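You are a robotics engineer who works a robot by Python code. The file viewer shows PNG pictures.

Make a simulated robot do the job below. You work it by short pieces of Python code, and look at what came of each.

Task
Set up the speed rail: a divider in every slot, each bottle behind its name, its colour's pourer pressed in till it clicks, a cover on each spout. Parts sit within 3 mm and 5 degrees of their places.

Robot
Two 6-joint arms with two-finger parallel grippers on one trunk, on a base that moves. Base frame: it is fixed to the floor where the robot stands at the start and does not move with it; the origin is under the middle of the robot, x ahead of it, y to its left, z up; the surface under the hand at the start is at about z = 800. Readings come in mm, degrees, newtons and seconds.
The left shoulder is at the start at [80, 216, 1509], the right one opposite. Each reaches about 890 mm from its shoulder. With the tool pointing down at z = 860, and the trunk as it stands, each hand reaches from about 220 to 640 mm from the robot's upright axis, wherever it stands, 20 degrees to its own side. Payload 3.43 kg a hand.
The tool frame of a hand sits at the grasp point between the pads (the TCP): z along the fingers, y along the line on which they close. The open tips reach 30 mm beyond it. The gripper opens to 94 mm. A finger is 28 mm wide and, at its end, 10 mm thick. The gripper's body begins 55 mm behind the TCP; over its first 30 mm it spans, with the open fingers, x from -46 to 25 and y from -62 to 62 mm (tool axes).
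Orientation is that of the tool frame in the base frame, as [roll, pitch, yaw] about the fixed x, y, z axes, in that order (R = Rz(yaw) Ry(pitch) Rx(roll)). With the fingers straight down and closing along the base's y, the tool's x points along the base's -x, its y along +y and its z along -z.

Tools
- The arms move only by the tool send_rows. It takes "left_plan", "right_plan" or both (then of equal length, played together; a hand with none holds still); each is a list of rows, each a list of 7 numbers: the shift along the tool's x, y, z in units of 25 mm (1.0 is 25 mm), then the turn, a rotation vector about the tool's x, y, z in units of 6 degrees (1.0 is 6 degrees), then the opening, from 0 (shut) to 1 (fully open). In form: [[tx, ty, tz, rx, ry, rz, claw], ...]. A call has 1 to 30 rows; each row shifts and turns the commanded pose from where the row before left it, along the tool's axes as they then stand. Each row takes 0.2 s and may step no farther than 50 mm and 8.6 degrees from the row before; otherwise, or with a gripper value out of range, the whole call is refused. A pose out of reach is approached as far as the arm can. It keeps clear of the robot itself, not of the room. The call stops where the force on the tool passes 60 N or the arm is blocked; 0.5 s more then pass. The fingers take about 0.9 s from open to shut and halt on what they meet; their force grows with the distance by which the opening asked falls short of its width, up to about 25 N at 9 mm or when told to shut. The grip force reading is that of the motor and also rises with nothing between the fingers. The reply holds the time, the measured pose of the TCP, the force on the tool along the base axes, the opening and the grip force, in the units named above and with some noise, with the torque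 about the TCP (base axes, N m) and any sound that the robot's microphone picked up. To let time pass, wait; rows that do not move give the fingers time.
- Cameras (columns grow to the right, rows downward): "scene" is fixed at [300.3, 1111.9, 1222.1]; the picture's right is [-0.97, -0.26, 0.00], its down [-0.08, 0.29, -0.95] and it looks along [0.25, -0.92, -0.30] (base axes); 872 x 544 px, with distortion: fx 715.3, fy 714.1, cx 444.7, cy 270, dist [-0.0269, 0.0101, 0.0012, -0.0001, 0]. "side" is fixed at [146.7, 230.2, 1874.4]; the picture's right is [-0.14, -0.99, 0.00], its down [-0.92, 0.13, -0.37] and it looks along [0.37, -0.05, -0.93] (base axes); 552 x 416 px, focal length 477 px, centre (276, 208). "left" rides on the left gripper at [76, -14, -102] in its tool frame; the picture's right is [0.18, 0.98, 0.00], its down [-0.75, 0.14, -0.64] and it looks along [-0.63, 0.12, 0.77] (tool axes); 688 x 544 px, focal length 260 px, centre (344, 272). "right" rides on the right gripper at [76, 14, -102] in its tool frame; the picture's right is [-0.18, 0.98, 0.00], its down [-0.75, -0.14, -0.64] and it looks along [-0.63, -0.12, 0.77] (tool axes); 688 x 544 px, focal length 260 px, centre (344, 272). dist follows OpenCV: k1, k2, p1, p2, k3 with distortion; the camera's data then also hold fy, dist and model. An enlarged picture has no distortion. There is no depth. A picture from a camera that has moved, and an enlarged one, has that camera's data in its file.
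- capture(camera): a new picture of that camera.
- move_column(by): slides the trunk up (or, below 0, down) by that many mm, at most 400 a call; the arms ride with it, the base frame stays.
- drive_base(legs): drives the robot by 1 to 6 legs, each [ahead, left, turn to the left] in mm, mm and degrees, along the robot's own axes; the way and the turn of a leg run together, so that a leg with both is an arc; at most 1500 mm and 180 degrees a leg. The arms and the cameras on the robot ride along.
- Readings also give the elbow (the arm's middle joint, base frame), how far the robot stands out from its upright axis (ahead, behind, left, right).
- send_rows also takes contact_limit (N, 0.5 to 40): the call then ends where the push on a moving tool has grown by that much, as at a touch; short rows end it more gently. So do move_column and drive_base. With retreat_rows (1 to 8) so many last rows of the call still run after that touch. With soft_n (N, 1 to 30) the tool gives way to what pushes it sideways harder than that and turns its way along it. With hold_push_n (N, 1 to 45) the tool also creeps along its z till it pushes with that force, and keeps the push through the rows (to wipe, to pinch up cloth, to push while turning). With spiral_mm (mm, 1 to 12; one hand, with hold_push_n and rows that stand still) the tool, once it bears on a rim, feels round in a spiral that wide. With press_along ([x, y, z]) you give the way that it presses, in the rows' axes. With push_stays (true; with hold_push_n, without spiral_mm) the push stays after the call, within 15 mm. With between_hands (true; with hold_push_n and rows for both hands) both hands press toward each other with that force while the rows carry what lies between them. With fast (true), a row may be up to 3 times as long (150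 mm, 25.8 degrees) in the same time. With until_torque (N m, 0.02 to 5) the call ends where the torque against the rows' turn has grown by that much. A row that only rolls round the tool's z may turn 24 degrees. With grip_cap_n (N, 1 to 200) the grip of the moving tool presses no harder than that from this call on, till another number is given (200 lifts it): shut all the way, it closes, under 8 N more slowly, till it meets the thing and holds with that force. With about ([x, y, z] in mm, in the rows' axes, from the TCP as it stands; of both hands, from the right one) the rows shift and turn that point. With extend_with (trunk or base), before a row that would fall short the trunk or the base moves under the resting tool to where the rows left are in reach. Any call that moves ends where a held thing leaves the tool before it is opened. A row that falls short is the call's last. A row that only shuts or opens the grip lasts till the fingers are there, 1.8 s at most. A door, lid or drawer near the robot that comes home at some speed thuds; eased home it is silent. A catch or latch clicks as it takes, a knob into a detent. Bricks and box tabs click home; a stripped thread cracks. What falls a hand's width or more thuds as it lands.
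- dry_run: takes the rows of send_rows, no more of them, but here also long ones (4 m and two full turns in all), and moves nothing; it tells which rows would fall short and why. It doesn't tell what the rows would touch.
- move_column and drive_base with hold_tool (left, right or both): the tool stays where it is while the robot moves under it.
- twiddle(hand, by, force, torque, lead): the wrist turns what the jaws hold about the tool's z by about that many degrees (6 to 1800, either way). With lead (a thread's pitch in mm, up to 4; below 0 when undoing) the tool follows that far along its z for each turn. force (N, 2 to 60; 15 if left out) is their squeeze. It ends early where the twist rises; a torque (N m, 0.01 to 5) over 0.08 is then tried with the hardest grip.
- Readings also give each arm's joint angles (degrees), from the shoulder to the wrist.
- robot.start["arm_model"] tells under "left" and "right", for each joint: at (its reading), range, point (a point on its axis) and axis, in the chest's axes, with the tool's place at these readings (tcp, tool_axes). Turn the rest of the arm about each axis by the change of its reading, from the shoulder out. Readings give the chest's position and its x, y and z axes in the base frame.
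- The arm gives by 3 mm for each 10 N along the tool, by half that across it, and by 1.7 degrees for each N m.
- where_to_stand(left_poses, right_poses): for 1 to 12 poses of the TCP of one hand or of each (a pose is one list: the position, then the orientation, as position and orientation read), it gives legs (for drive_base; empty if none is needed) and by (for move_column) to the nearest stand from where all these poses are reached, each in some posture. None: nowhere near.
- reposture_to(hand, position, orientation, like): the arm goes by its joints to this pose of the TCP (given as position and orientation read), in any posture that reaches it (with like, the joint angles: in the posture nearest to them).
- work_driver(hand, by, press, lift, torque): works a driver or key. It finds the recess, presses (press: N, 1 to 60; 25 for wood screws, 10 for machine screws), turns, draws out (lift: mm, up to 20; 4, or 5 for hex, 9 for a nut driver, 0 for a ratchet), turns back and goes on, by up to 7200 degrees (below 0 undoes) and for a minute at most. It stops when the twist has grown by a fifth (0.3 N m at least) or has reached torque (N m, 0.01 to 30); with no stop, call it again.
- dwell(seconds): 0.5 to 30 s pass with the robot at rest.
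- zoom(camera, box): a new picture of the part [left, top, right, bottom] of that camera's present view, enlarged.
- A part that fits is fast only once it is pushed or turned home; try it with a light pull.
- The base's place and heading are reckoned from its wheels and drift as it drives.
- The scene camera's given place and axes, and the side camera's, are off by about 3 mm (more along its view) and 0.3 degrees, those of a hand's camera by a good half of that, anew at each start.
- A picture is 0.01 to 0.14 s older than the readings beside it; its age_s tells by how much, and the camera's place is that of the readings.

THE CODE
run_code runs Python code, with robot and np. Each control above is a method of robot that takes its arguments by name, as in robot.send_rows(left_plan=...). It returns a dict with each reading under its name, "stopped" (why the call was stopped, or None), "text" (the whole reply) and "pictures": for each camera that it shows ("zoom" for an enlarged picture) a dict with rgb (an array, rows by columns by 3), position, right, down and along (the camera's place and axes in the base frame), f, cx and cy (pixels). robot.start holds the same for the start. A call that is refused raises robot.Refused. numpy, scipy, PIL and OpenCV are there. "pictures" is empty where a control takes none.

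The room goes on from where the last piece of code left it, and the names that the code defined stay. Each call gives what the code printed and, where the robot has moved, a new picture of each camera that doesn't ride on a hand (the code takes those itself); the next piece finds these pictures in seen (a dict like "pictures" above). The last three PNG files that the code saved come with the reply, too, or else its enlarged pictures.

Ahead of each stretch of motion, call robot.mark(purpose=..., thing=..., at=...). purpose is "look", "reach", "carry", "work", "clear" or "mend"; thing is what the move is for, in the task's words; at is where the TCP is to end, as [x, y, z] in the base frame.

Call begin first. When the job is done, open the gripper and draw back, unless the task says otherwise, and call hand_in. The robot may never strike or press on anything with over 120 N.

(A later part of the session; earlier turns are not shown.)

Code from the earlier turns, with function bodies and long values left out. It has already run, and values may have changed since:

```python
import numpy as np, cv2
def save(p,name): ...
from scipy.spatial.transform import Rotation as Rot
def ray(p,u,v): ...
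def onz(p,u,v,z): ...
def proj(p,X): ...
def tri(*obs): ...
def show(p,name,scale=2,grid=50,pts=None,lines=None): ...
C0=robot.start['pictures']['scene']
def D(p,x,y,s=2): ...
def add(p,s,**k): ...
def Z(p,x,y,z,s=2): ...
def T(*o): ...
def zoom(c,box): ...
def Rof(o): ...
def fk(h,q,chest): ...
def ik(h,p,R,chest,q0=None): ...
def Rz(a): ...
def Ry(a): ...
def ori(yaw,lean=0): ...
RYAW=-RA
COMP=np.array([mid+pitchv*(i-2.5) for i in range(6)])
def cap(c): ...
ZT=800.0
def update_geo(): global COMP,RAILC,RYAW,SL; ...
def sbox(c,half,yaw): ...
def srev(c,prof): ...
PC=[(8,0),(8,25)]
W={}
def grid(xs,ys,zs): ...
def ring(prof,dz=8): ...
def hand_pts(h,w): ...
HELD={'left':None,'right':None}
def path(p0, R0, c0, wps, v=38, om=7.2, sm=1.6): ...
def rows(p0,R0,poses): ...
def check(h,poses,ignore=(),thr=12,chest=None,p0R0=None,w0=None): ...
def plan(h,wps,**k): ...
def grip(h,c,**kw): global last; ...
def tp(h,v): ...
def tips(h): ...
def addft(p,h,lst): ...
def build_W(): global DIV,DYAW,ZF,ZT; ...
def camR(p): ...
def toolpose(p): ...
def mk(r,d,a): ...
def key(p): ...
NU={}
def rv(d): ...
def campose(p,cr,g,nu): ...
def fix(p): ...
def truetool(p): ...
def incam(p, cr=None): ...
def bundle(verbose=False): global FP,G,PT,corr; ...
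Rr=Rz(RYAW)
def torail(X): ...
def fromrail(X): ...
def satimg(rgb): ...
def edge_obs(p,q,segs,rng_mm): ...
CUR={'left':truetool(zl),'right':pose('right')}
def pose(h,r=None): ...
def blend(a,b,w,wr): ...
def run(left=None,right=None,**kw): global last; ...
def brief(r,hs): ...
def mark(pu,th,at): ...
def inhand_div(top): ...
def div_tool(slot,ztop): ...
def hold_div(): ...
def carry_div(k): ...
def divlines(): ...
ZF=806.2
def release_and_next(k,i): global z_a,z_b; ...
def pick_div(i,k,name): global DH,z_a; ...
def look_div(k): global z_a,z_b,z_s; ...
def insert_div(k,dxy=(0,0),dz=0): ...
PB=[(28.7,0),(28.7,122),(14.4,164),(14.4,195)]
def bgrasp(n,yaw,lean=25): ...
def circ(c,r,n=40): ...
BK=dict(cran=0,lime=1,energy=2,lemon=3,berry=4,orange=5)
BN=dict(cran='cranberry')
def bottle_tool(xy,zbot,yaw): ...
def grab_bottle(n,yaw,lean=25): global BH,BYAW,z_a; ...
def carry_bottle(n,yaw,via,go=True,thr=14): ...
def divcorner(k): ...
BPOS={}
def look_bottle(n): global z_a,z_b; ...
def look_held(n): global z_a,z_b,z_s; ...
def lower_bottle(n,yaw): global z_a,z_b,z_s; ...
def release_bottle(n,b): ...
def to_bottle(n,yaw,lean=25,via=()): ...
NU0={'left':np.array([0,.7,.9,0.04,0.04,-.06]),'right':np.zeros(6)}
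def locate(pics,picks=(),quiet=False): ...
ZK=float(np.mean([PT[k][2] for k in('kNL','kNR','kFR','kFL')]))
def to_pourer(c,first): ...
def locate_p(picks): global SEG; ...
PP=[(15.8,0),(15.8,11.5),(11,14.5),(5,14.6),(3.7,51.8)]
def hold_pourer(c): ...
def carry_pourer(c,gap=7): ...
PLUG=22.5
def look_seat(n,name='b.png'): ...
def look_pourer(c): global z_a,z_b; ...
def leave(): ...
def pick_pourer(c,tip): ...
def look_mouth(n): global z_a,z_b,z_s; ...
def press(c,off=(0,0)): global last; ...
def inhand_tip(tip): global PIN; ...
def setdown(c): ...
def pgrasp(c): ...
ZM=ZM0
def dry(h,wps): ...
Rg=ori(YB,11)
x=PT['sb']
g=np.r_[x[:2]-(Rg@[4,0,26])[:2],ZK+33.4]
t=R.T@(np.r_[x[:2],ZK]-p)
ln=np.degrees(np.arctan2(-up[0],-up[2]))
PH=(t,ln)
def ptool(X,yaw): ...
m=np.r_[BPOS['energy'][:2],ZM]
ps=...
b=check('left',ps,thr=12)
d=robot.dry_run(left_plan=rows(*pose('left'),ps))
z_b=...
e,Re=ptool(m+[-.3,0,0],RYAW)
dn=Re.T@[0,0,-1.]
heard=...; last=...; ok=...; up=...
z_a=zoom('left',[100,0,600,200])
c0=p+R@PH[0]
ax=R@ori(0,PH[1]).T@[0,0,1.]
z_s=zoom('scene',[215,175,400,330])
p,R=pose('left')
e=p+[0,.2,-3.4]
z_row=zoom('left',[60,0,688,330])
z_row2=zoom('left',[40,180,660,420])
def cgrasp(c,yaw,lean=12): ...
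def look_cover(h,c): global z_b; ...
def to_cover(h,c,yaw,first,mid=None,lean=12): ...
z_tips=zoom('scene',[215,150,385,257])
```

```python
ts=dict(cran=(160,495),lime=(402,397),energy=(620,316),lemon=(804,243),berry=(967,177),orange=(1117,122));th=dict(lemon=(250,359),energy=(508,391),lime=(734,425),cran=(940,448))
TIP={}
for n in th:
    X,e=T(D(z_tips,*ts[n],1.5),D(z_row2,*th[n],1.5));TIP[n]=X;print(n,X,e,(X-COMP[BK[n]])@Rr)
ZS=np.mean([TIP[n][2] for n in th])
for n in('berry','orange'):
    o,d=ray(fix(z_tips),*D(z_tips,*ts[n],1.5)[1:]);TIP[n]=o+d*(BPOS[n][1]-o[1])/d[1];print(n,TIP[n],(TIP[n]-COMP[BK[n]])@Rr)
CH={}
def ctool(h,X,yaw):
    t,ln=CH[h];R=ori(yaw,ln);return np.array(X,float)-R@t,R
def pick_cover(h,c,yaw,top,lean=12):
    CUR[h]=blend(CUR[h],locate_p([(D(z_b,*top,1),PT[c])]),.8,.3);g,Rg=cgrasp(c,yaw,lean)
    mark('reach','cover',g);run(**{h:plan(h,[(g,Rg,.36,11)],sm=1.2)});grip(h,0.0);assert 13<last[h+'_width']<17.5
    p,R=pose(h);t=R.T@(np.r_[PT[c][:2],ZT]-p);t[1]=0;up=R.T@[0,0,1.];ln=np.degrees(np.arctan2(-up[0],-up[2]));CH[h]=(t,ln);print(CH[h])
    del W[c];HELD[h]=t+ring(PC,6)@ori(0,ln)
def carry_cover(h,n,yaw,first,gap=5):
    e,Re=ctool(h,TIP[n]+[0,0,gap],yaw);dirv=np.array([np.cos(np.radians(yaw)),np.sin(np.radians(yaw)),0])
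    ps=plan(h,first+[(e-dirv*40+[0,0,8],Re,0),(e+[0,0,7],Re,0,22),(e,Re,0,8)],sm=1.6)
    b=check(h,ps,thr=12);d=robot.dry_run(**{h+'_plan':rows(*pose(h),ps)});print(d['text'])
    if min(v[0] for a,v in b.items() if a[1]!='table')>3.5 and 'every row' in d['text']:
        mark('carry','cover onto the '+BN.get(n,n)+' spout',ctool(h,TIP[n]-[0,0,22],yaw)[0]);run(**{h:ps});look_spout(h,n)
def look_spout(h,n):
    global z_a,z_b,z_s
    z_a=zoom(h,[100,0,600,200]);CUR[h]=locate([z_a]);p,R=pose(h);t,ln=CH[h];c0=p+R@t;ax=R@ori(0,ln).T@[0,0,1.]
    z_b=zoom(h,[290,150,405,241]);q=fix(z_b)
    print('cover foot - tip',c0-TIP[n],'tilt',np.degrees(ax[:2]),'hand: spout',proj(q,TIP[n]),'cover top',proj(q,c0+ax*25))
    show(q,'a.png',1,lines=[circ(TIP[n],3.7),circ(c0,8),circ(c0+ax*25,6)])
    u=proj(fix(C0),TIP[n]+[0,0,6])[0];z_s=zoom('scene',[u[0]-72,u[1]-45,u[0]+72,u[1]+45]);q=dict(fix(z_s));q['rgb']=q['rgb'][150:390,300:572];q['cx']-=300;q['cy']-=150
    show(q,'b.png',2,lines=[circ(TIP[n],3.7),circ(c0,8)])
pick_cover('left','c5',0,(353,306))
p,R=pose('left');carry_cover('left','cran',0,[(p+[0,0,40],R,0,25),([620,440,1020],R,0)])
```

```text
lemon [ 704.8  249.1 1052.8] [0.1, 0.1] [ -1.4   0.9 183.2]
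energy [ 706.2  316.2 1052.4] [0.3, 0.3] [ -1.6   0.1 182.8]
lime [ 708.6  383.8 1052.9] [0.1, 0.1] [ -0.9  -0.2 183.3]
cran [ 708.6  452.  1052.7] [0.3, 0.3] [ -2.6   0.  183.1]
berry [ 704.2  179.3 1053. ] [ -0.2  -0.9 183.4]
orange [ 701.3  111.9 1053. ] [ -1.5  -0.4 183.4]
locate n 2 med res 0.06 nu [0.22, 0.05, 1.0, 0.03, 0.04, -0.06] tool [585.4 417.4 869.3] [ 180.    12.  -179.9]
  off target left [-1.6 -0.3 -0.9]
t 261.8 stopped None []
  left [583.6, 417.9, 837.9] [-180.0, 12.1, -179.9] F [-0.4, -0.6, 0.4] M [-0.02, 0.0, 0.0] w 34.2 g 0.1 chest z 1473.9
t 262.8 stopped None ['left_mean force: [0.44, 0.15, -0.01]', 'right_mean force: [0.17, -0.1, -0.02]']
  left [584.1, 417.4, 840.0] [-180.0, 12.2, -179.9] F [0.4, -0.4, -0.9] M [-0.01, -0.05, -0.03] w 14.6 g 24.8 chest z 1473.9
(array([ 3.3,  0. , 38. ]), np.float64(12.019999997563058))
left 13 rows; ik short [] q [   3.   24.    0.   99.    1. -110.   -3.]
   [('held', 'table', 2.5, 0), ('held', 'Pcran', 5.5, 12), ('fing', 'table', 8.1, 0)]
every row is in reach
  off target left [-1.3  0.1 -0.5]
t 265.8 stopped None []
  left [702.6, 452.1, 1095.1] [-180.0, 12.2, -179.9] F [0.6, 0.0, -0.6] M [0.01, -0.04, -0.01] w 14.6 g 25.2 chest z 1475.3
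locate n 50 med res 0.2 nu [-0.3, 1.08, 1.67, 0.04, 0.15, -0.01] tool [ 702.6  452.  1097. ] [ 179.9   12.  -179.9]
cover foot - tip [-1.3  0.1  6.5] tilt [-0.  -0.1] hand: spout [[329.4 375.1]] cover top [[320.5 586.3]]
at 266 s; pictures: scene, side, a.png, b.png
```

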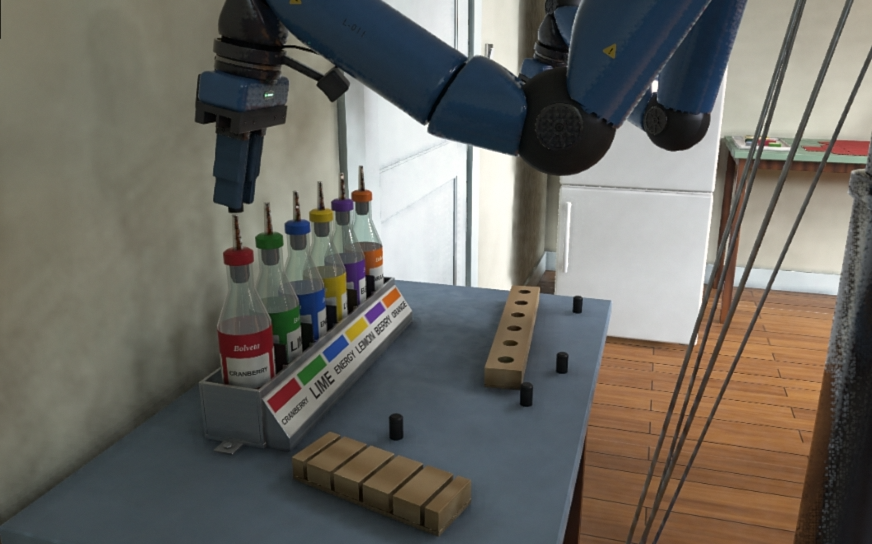

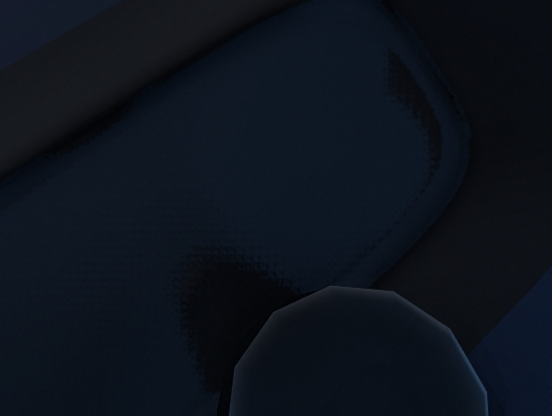

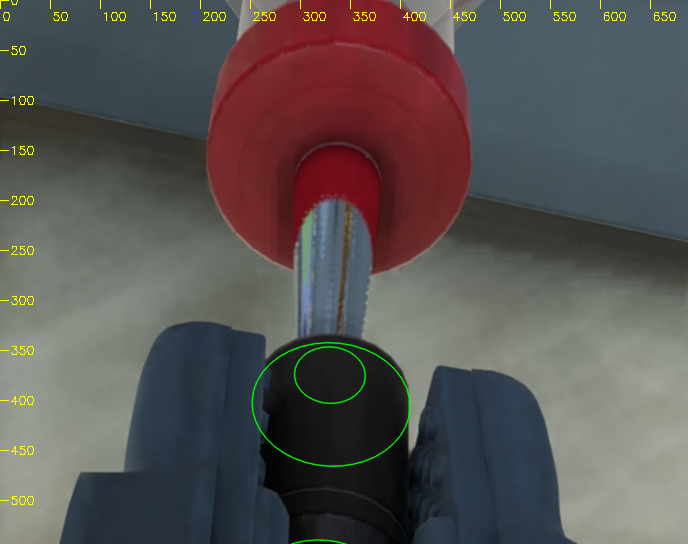

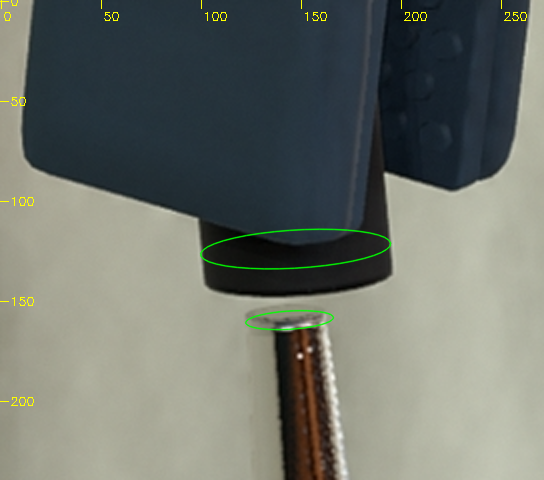

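```python
p,R=pose('left');e=p+[1.3,-.1,-4.2-25];mark('work','push the cover onto the cranberry spout',e)
run(left=plan('left',[(np.r_[e[:2],p[2]-2],R,0,2),(e,R,0,4)],sm=1),contact_limit=4)
def look_cov(n,name='b.png'):
    u=proj(fix(C0),TIP[n]-[0,0,12])[0];z_s=zoom('scene',[u[0]-72,u[1]-45,u[0]+72,u[1]+45]);show(fix(z_s),name,1,pts=[TIP[n]-[0,0,k] for k in(0,10,20,30)]);return z_s
print('went down',p[2]-last['left_position'][2]);look_cov('cran')
```

```text
off target left [1.2 0.5 1.9]
t 268.3 stopped stopped in row 9 (left hand): the force on the tool changed by as much as was asked; the commanded pose now lies on the row's line, as far along as the tool got ["stopped in row 9 (left hand): the force on the tool changed by as much as was asked; the commanded pose now lies on the row's line, as far along as the tool got"]
  left [705.1, 452.4, 1069.7] [-180.0, 12.1, -179.9] F [-0.6, -0.4, 1.1] M [-0.01, -0.01, 0.01] w 14.6 g 25.6 chest z 1475.2
went down 27.33247734122733
at 268 s; pictures: scene, side, b.png
```

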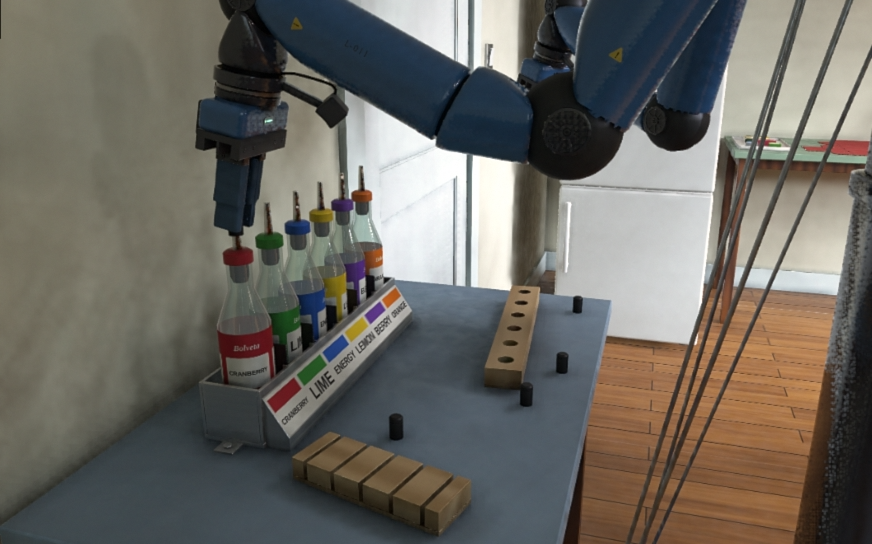

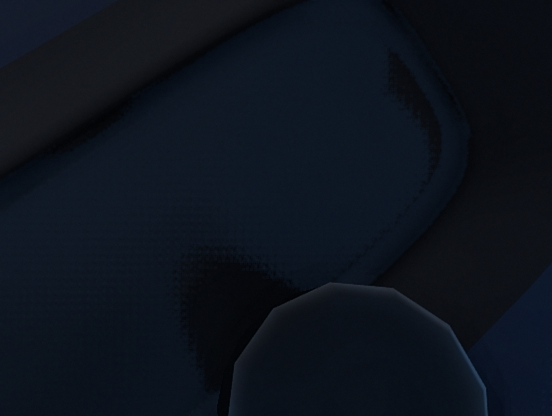

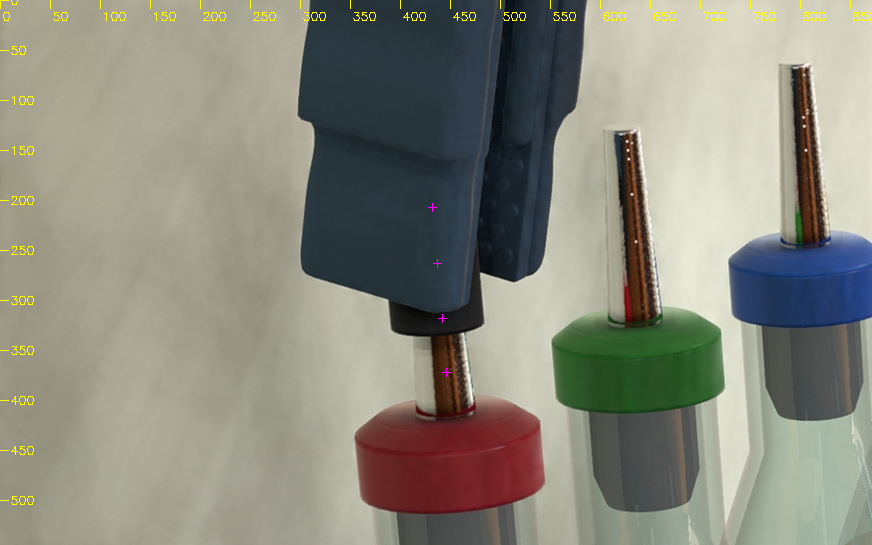

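```python
dn=pose('left')[1].T@[0,0,-1.]
last=robot.send_rows(left_plan=[[0,0,0,0,0,0,0.]]*6,hold_push_n=14,press_along=[float(a) for a in dn]);brief(last,['left']);look_cov('cran')
```

```text
t 269.6 stopped None ['left_mean force: [-0.29, 0.21, 11.58]', 'right_mean force: [-0.12, 0.19, -0.02]']
  left [704.7, 452.9, 1069.5] [180.0, 12.6, -179.9] F [0.2, -0.1, 14.0] M [-0.02, -0.04, 0.04] w 14.6 g 24.9 chest z 1474.2
at 270 s; pictures: scene, side, b.png
```

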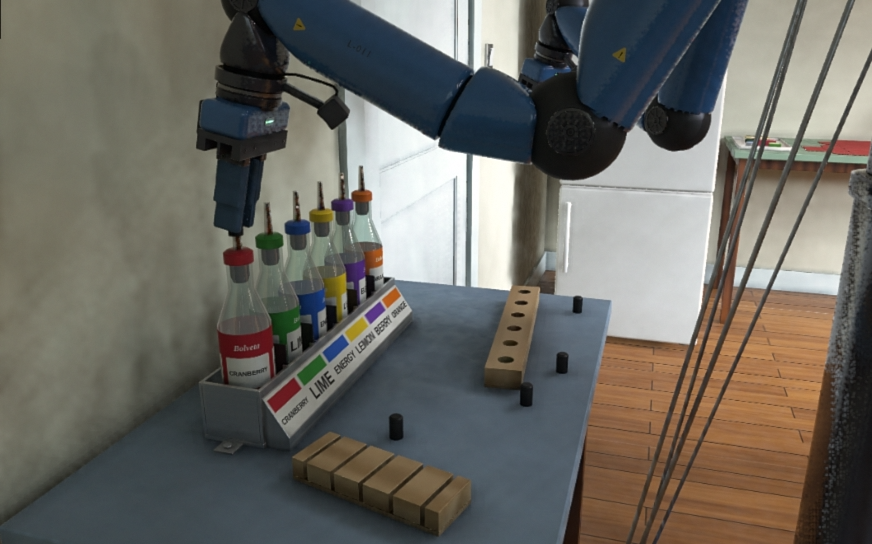

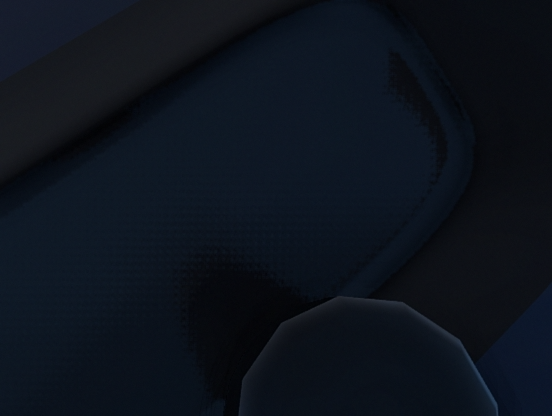

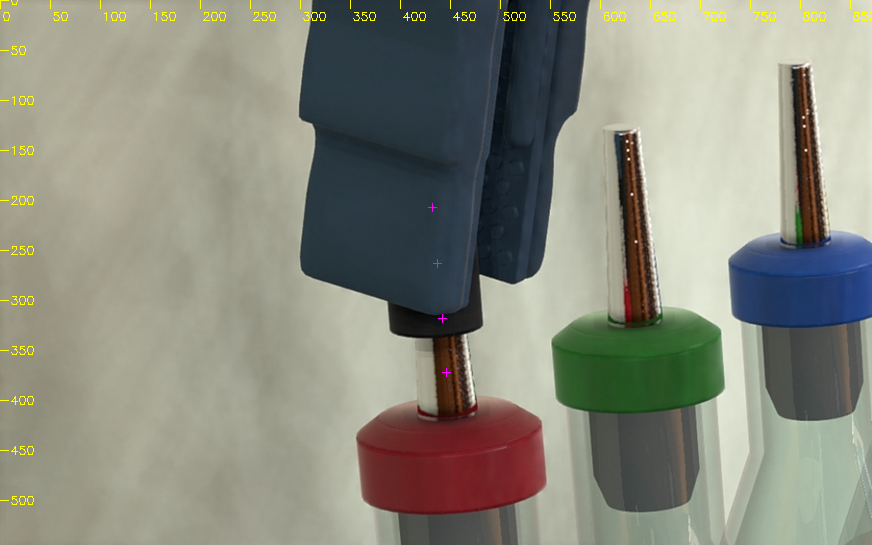

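```python
p,R=pose('left');mark('work','light pull on the cover',p+[0,0,2]);up=10.3
last=robot.send_rows(left_plan=[[*map(float,-dn*up*f/25),0,0,0,0.] for f in(.35,.3,.2,.15)]+[[0,0,0,0,0,0,0.]]*3);brief(last,['left']);look_cov('cran')
z_a=zoom('left',[100,0,600,200]);CUR['left']=locate([z_a])
```

```text
t 271.1 stopped None ['left_mean force: [0.05, -0.47, -0.13]', 'right_mean force: [-0.12, 0.25, 0.06]']
  left [703.6, 453.2, 1071.2] [180.0, 12.0, -179.9] F [-0.3, -0.7, 0.2] M [0.01, -0.01, 0.0] w 14.6 g 25.0 chest z 1474.1
locate n 50 med res 0.22 nu [0.31, 0.53, 2.18, -0.0, 0.08, -0.03] tool [ 704.   452.5 1073.5] [ 180.    12.1 -179.9]
at 271 s; pictures: scene, side, b.png
```

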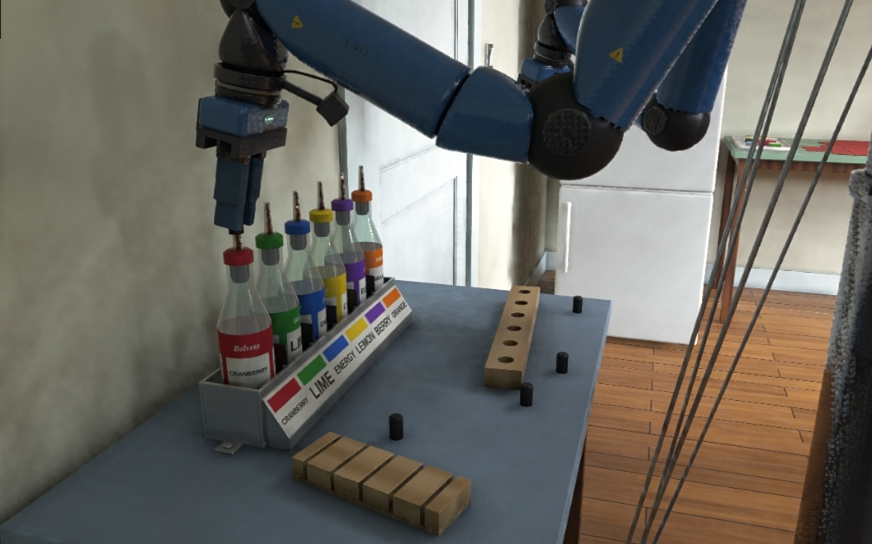

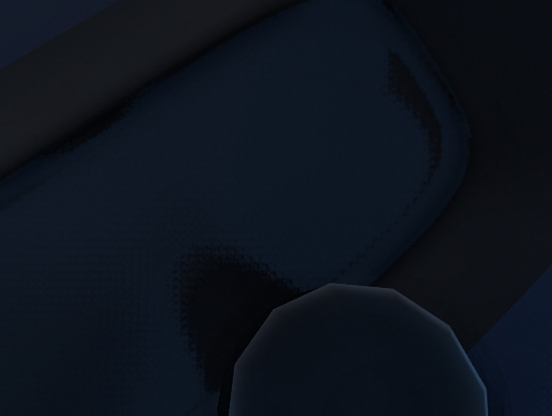

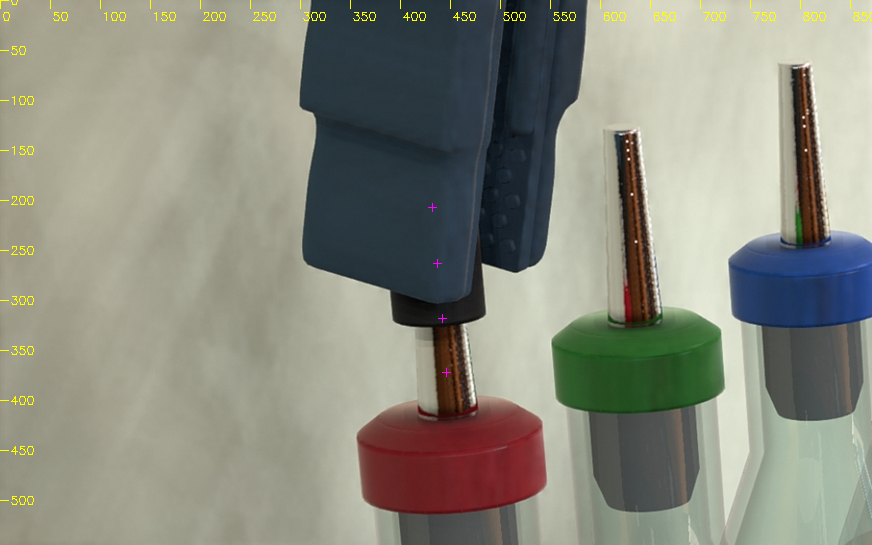

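```python
z_c=zoom('left',[260,15,440,157])
show(fix(z_c),'a.png',1.5,lines=[circ([*COMP[0][:2],ZF+122],28.7)],pts=[PT['railNL'],PT['railFL'],PT['N0'],PT['N1']])
mark('work','push the cover onto the cranberry spout',pose('left')[0]-[0,0,2])
last=robot.send_rows(left_plan=[[0,0,0,0,0,0,0.]]*7,hold_push_n=24,press_along=[float(a) for a in dn]);brief(last,['left']);look_cov('cran')
```

```text
t 272.7 stopped None ['left_mean force: [0.16, 0.07, 17.75]', 'right_mean force: [-0.12, -0.07, 0.12]']
  left [704.4, 452.6, 1069.8] [179.9, 13.0, -179.8] F [0.9, 0.7, 23.6] M [-0.03, -0.05, -0.04] w 14.6 g 25.1 chest z 1473.5
at 273 s; pictures: scene, side, a.png, b.png
```

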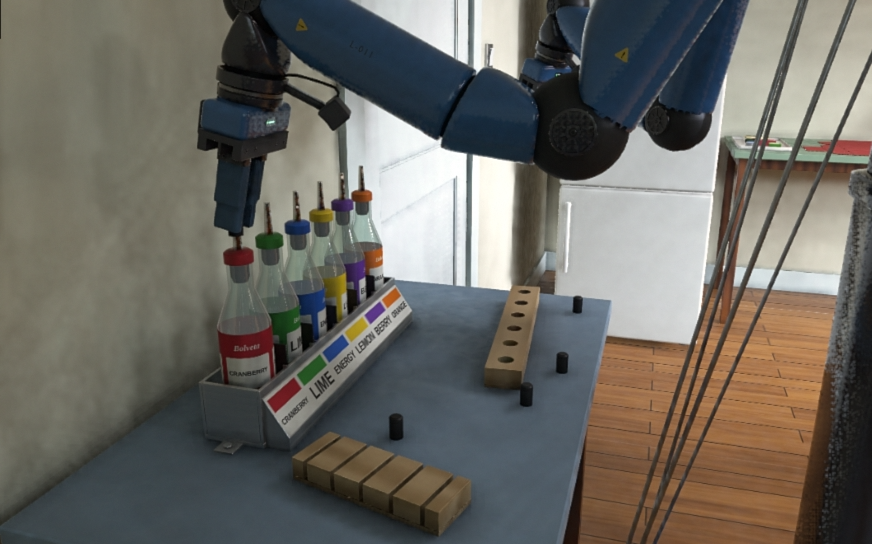

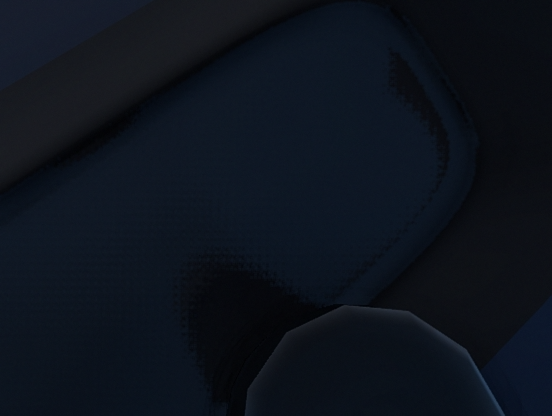

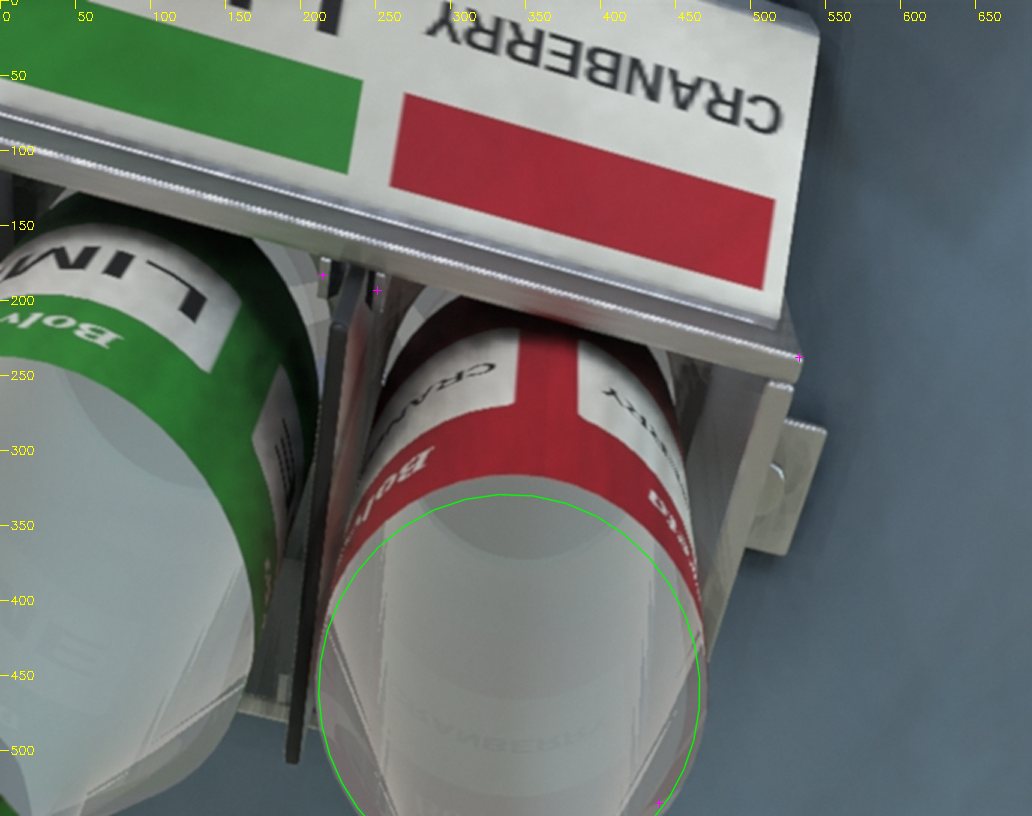

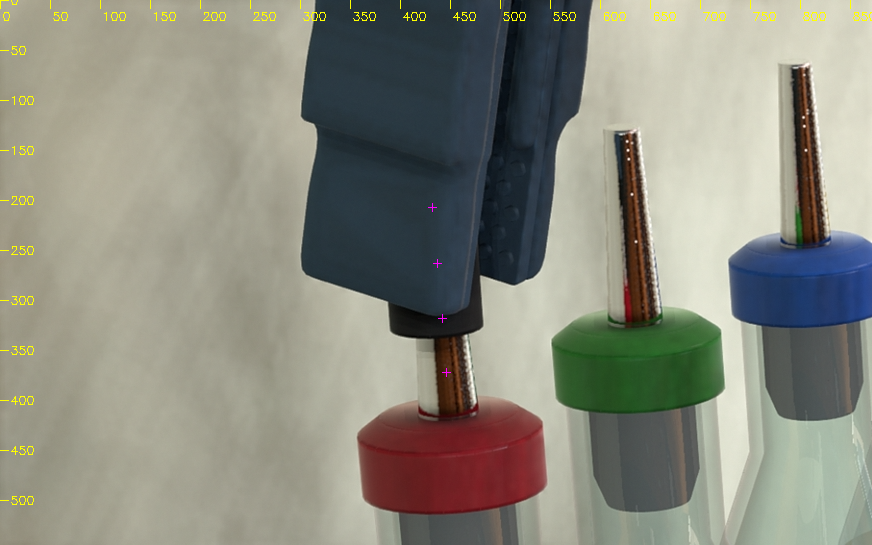

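```python
up=12.2;last=robot.send_rows(left_plan=[[*map(float,-dn*up*f/25),0,0,0,0.] for f in(.45,.35,.2)]);brief(last,['left'])
mark('clear','cover',pose('left')[0]);grip('left',.48);HELD['left']=None
z_a=zoom('left',[100,0,600,200]);CUR['left']=locate([z_a])
Rg=ori(0,12);ax0=np.array([708.9,452.1]);g=np.r_[ax0-(Rg@[3,0,26])[:2],ZM+31.5]
W['Pcran']=srev([*ax0,ZM],PP);W['Ccran']=srev([*ax0,TIP['cran'][2]-22],PC)
ps=plan('left',[(g,Rg,.48,13)],sm=1.2);b=check('left',ps)
mark('mend','centre the cranberry bottle',g);run(left=ps)
z_a=zoom('left',[100,0,600,200]);CUR['left']=locate([z_a]);print(CUR['left'][0]-g)
grip('left',0.0);assert 29<last['left_width']<33
p,R=pose('left');run(left=plan('left',[(p+[0,0,3.6],R,0,2),(p+[2.1,0,3.6],R,0,1.5)],sm=.8))
def cran_view():
    z_t=zoom('scene',[195,290,340,380]);show(fix(z_t),'c.png',1,lines=[circ([*COMP[0][:2],ZF+122],29.1),circ([*COMP[0][:2],ZF+66],29.1)],pts=[PT['railFL'],PT['railNL']])
cran_view()
```

```text
t 273.5 stopped None []
  left [704.7, 452.6, 1070.1] [-179.8, 12.3, -179.8] F [-0.7, 0.1, 2.1] M [0.01, -0.01, -0.01] w 14.6 g 25.5 chest z 1474.4
t 274.3 stopped None ['left_mean force: [0.04, -0.28, 1.18]', 'right_mean force: [0.23, 0.63, 0.14]']
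  left [704.0, 451.7, 1066.7] [-179.9, 12.2, -179.8] F [0.0, -0.8, -0.6] M [-0.01, 0.0, -0.02] w 45.5 g 0.1 chest z 1473.6
locate n 50 med res 0.19 nu [-0.57, 0.65, 1.57, 0.02, 0.17, -0.05] tool [ 704.2  452.4 1070.1] [-179.8   12.1 -179.9]
left 5 rows; ik short [] q [   3.   21.    0.   91.    1. -100.   -3.]
   [('fing', 'Pcran', 6.8, 4), ('fing', 'Bcran', 8.1, 4)]
  off target left [-0.5  0.3 -1.7]
t 275.6 stopped None []
  left [705.9, 452.4, 1031.4] [179.7, 12.0, -179.9] F [-0.6, -0.3, 0.2] M [0.01, 0.02, 0.0] w 45.5 g 0.2 chest z 1473.6
locate n 51 med res 0.16 nu [-1.26, 0.88, 1.96, 0.01, 0.2, -0.01] tool [ 706.5  452.5 1033.3] [179.7  12.  180. ]
[0.  0.4 0.2]
t 276.6 stopped None ['left_mean force: [-0.11, -0.21, 0.49]', 'right_mean force: [0.0, 0.06, -0.14]']
  left [706.0, 452.2, 1031.2] [179.6, 11.9, 179.6] F [-0.9, 0.0, 0.4] M [0.03, 0.03, 0.01] w 30.6 g 24.3 chest z 1473.7
  off target left [ 0.6 -0.2 -2.2]
t 277.7 stopped None []
  left [709.2, 452.3, 1034.7] [179.8, 11.9, 179.6] F [0.0, 0.9, -2.9] M [0.02, -0.01, 0.0] w 30.6 g 24.7 chest z 1473.6
at 278 s; pictures: scene, side, c.png
```

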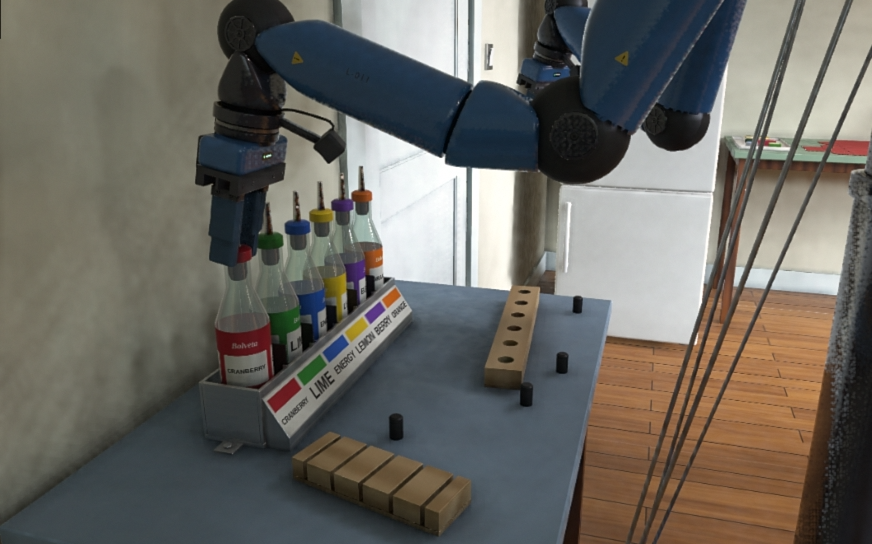

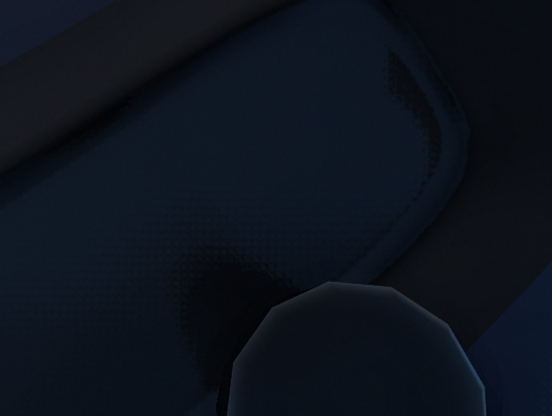

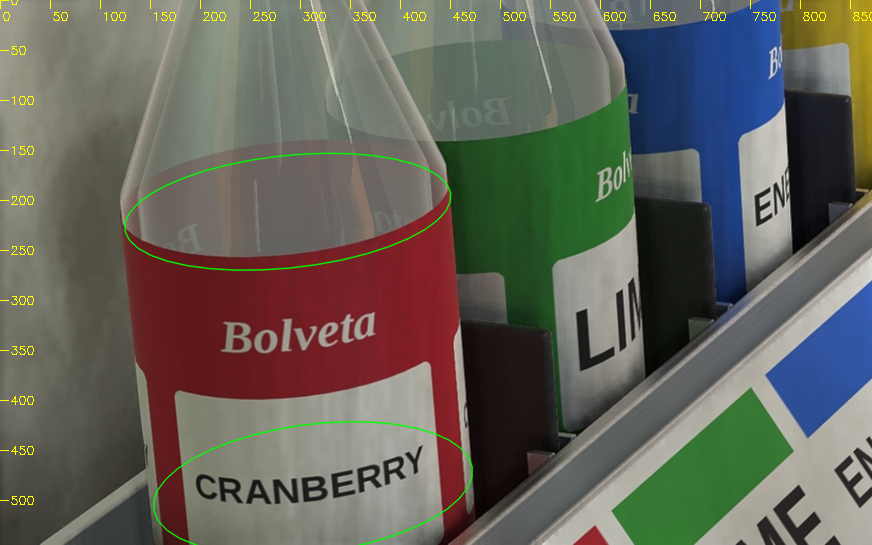

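```python
p,R=pose('left');mark('mend','centre the cranberry bottle',p-[0,0,3.8])
run(left=plan('left',[(p+[-.2,0,-3.8],R,0,2.2)],sm=.6))
BPOS['cran']=np.r_[COMP[0][:2],ZF];TIP['cran']=np.r_[COMP[0][:2],TIP['cran'][2]]
W['Bcran']=srev(BPOS['cran'],PB);W['Pcran']=srev([*COMP[0][:2],ZM],PP);W['Ccran']=srev([*COMP[0][:2],TIP['cran'][2]-22],PC)
mark('clear','cranberry bottle',p+[-45,0,5]);grip('left',.48)
to_cover('left','c6',0,leave(),mid=[590,438,975]);cran_view()
```

```text
off target left [-0.3 -0.1 -0.7]
t 278.5 stopped None []
  left [708.2, 452.3, 1032.0] [179.8, 11.9, 179.6] F [0.4, -0.5, 1.2] M [-0.01, 0.04, 0.01] w 30.6 g 25.1 chest z 1473.7
t 279.3 stopped None ['left_mean force: [0.01, 0.03, 0.09]', 'right_mean force: [-0.01, 0.0, 0.08]']
  left [708.3, 451.3, 1031.1] [179.8, 11.9, 179.6] F [0.3, -0.4, 0.2] M [-0.01, -0.01, 0.01] w 44.5 g 0.1 chest z 1473.6
left 10 rows; ik short [] q [  0.  -8.   0.  97.   0. -77.  -0.]
   [('fing', 'Pcran', 5.9, 0), ('fing', 'Bcran', 7.6, 0)]
every row is in reach
  off target left [-2.4  0.6 -1.1]
t 281.8 stopped None []
  left [536.7, 428.6, 867.7] [-179.6, 11.8, -179.9] F [-0.4, -0.5, -0.7] M [0.05, 0.0, -0.01] w 33.9 g 0.0 chest z 1473.6
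top predicted [[346.3 321.1]]
at 282 s; pictures: scene, side, a.png, c.png
```

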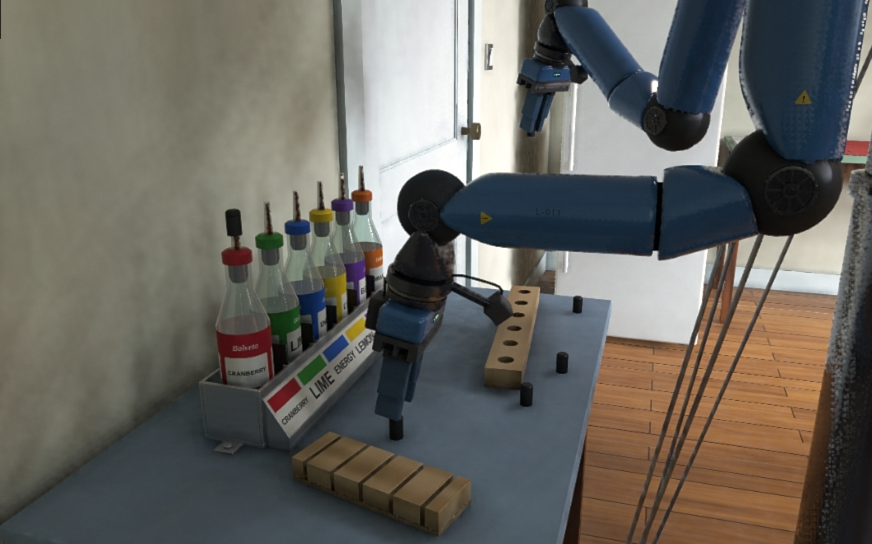

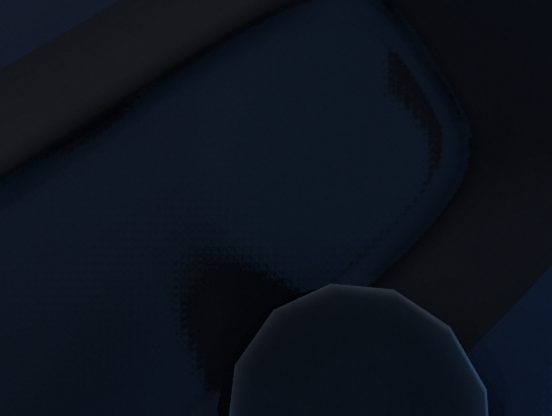

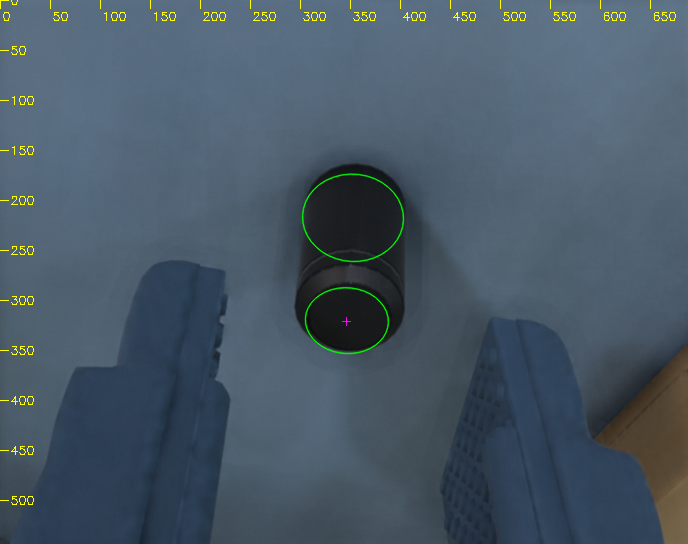

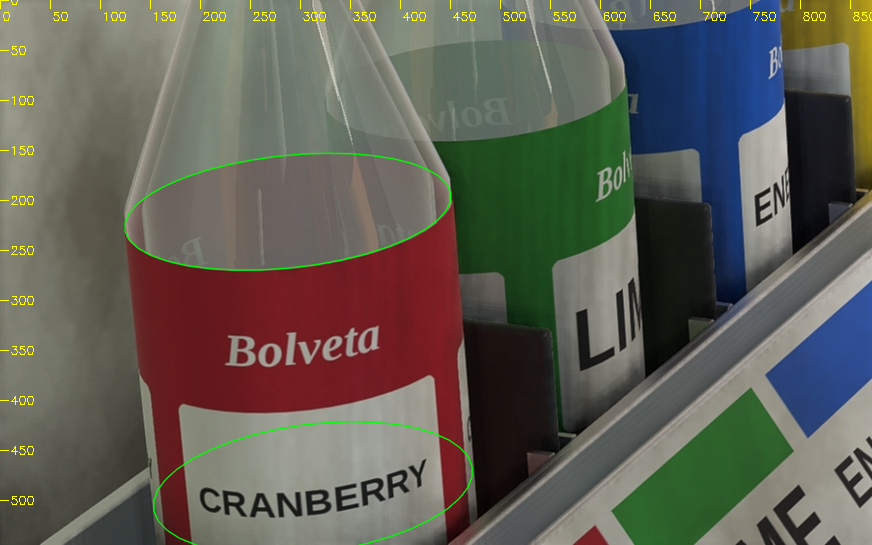

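```python
u=proj(fix(C0),TIP['cran']-[0,0,12])[0];z_s=zoom('scene',[u[0]-72,u[1]-45,u[0]+72,u[1]+45]);q=dict(fix(z_s));q['rgb']=q['rgb'][130:530,300:580];q['cx']-=300;q['cy']-=130
show(q,'c.png',1.5,grid=0,lines=[np.array([TIP['cran']+[0,0,8],TIP['cran']-[0,0,55]])])
def look_spout(h,n):
    global z_a,z_b,z_s
    z_a=zoom(h,[100,0,600,200]);CUR[h]=locate([z_a]);p,R=pose(h);t,ln=CH[h];c0=p+R@t;ax=R@ori(0,ln).T@[0,0,1.]
    z_b=zoom(h,[290,150,405,241]);q=dict(fix(z_b));q['rgb']=q['rgb'][:,170:520];q['cx']-=170
    print('cover foot - tip',c0-TIP[n],'tilt',np.degrees(ax[:2]))
    show(q,'a.png',1,lines=[circ(TIP[n],3.7),circ(c0,8),circ(TIP[n]-[0,0,40.3],15.7)])
    u=proj(fix(C0),TIP[n]+[0,0,6])[0];z_s=zoom('scene',[u[0]-72,u[1]-45,u[0]+72,u[1]+45]);q=dict(fix(z_s));q['rgb']=q['rgb'][190:390,320:552];q['cx']-=320;q['cy']-=190
    show(q,'b.png',2,lines=[circ(TIP[n],3.7),circ(c0,8)])
pick_cover('left','c6',0,(347,316));CH['left']=(CH['left'][0]+[0,0,1.3],CH['left'][1])
p,R=pose('left');carry_cover('left','lime',0,[(p+[0,0,40],R,0,25),([615,392,1020],R,0)])
```

```text
locate n 2 med res 0.06 nu [0.18, 1.23, 1.1, 0.05, 0.04, -0.06] tool [538.4 427.8 868.2] [-179.9   11.8 -180. ]
  off target left [-1.   0.5  0. ]
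t 282.9 stopped None []
  left [538.1, 428.5, 838.8] [-179.7, 11.7, -179.8] F [-0.4, 0.1, -1.0] M [0.04, 0.0, 0.0] w 33.9 g 0.1 chest z 1473.6
t 283.6 stopped None ['left_mean force: [-0.09, 0.0, 0.35]', 'right_mean force: [-0.17, -0.35, -0.1]']
  left [538.4, 427.9, 839.1] [179.9, 12.0, -179.9] F [0.0, -0.2, 0.6] M [-0.04, 0.0, 0.0] w 14.8 g 25.0 chest z 1473.7
(array([ 3.4,  0. , 38.2]), np.float64(11.940088477148013))
left 13 rows; ik short [] q [  -5.   24.    0.   98.   -1. -111.    5.]
   [('held', 'table', 2.6, 0), ('held', 'Plime', 6.5, 12), ('fing', 'table', 8.4, 0)]
every row is in reach
  off target left [-0.4  0.5 -0.1]
t 286.5 stopped None []
  left [703.4, 384.3, 1097.1] [179.9, 12.0, -179.9] F [-0.1, -0.6, -0.7] M [-0.01, 0.01, -0.01] w 14.8 g 25.6 chest z 1473.6
locate n 68 med res 0.24 nu [0.1, 0.41, 1.74, 0.04, 0.13, -0.0] tool [ 704.   383.  1098.2] [ 179.8   12.  -179.9]
cover foot - tip [ 0.3 -0.6  6. ] tilt [-0.1 -0.2]
at 287 s; pictures: scene, side, c.png, a.png, b.png
```

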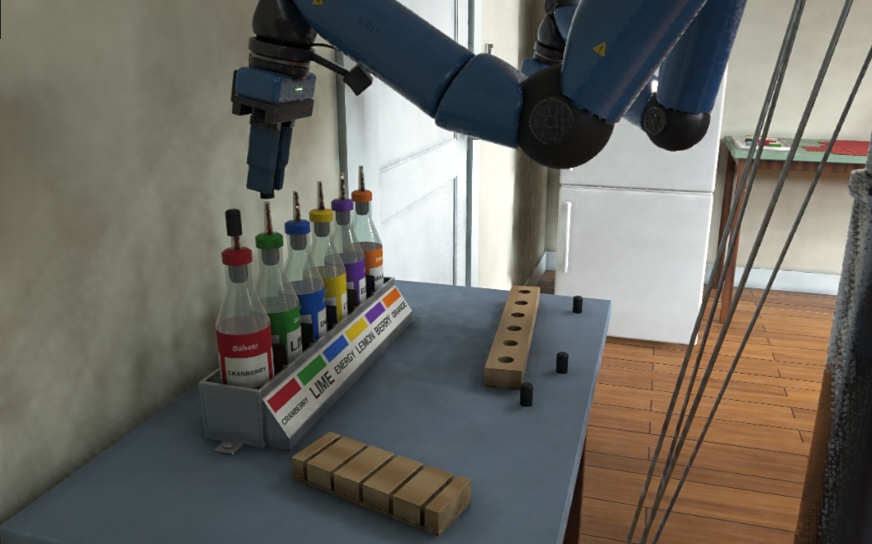

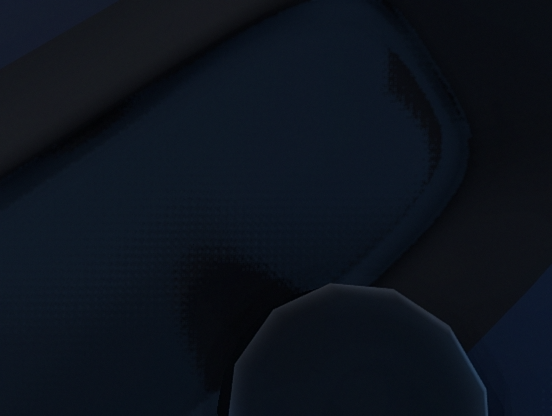

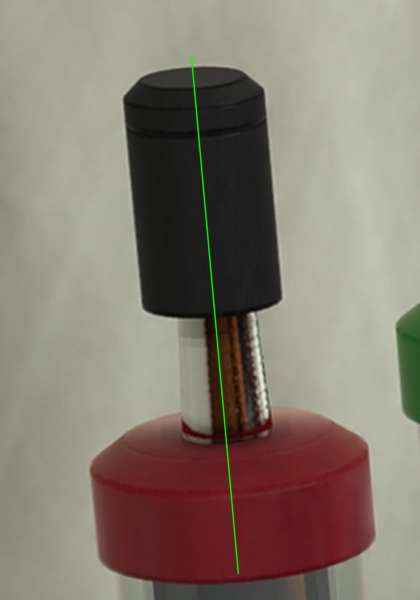

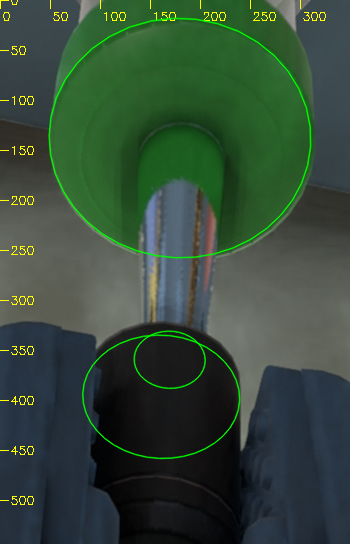

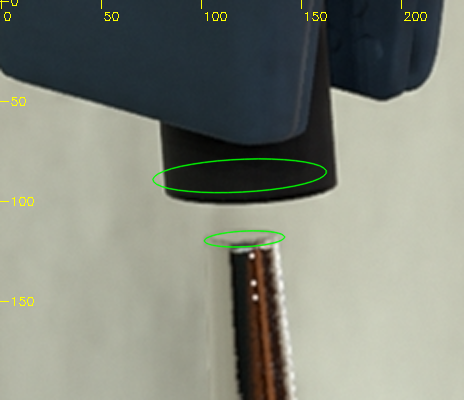

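```python
def put_cover(h,n,dxy,gap):
    p,R=pose(h);e=p+[dxy[0],dxy[1],-gap-25];mark('work','slide the cover onto the '+BN.get(n,n)+' spout',e)
    z0=last[h+'_position'][2]
    run(**{h:plan(h,[(np.r_[e[:2],p[2]-2],R,0,2),(e,R,0,4)],sm=1)},contact_limit=4)
    went=z0-last[h+'_position'][2];print('went',went,'on by',went-gap)
    if went-gap<19.5: look_cov(n);return False
    W['C'+n]=srev([*TIP[n][:2],TIP[n][2]-22],PC);p,R=pose(h)
    mark('clear','cover',p+[-40,0,15]);grip(h,.36);HELD[h]=None;return True
def leave_c(h,yaw=0):
    p,R=pose(h);dirv=np.array([np.cos(np.radians(yaw)),np.sin(np.radians(yaw)),0]);return [(p-dirv*42+[0,0,4],R,.36,24)]
if put_cover('left','lime',(.75,.6),5): to_cover('left','c1',-15,leave_c('left'),mid=[520,345,985])
```

```text
off target left [0.5 0.9 2.9]
t 289.2 stopped stopped in row 10 (left hand): the force on the tool changed by as much as was asked; the commanded pose now lies on the row's line, as far along as the tool got ["stopped in row 10 (left hand): the force on the tool changed by as much as was asked; the commanded pose now lies on the row's line, as far along as the tool got"]
  left [705.3, 384.5, 1071.1] [179.9, 12.0, -179.9] F [0.1, 0.6, 1.4] M [0.03, -0.01, -0.01] w 14.8 g 24.7 chest z 1473.6
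went 26.0 on by 21.0
t 290.0 stopped None ['left_mean force: [-0.21, 0.37, 0.64]', 'right_mean force: [0.1, 0.11, -0.21]']
  left [705.2, 384.3, 1070.7] [179.9, 12.0, -179.9] F [-0.2, 1.1, -0.3] M [0.0, 0.02, -0.03] w 33.7 g 0.1 chest z 1473.6
left 14 rows; ik short [] q [-31. -23.   0. 110.  -3. -75.  16.]
   [('fing', 'Clime', 8.1, 0)]
every row is in reach
  off target left [-2.1 -0.9 -0.8]
t 293.3 stopped None []
  left [407.3, 311.3, 868.0] [179.9, 11.7, 165.0] F [-0.5, 1.1, 0.7] M [0.04, 0.01, -0.03] w 33.7 g 0.1 chest z 1473.6
top predicted [[351.2 317.7]]
at 293 s; pictures: scene, side, a.png
```

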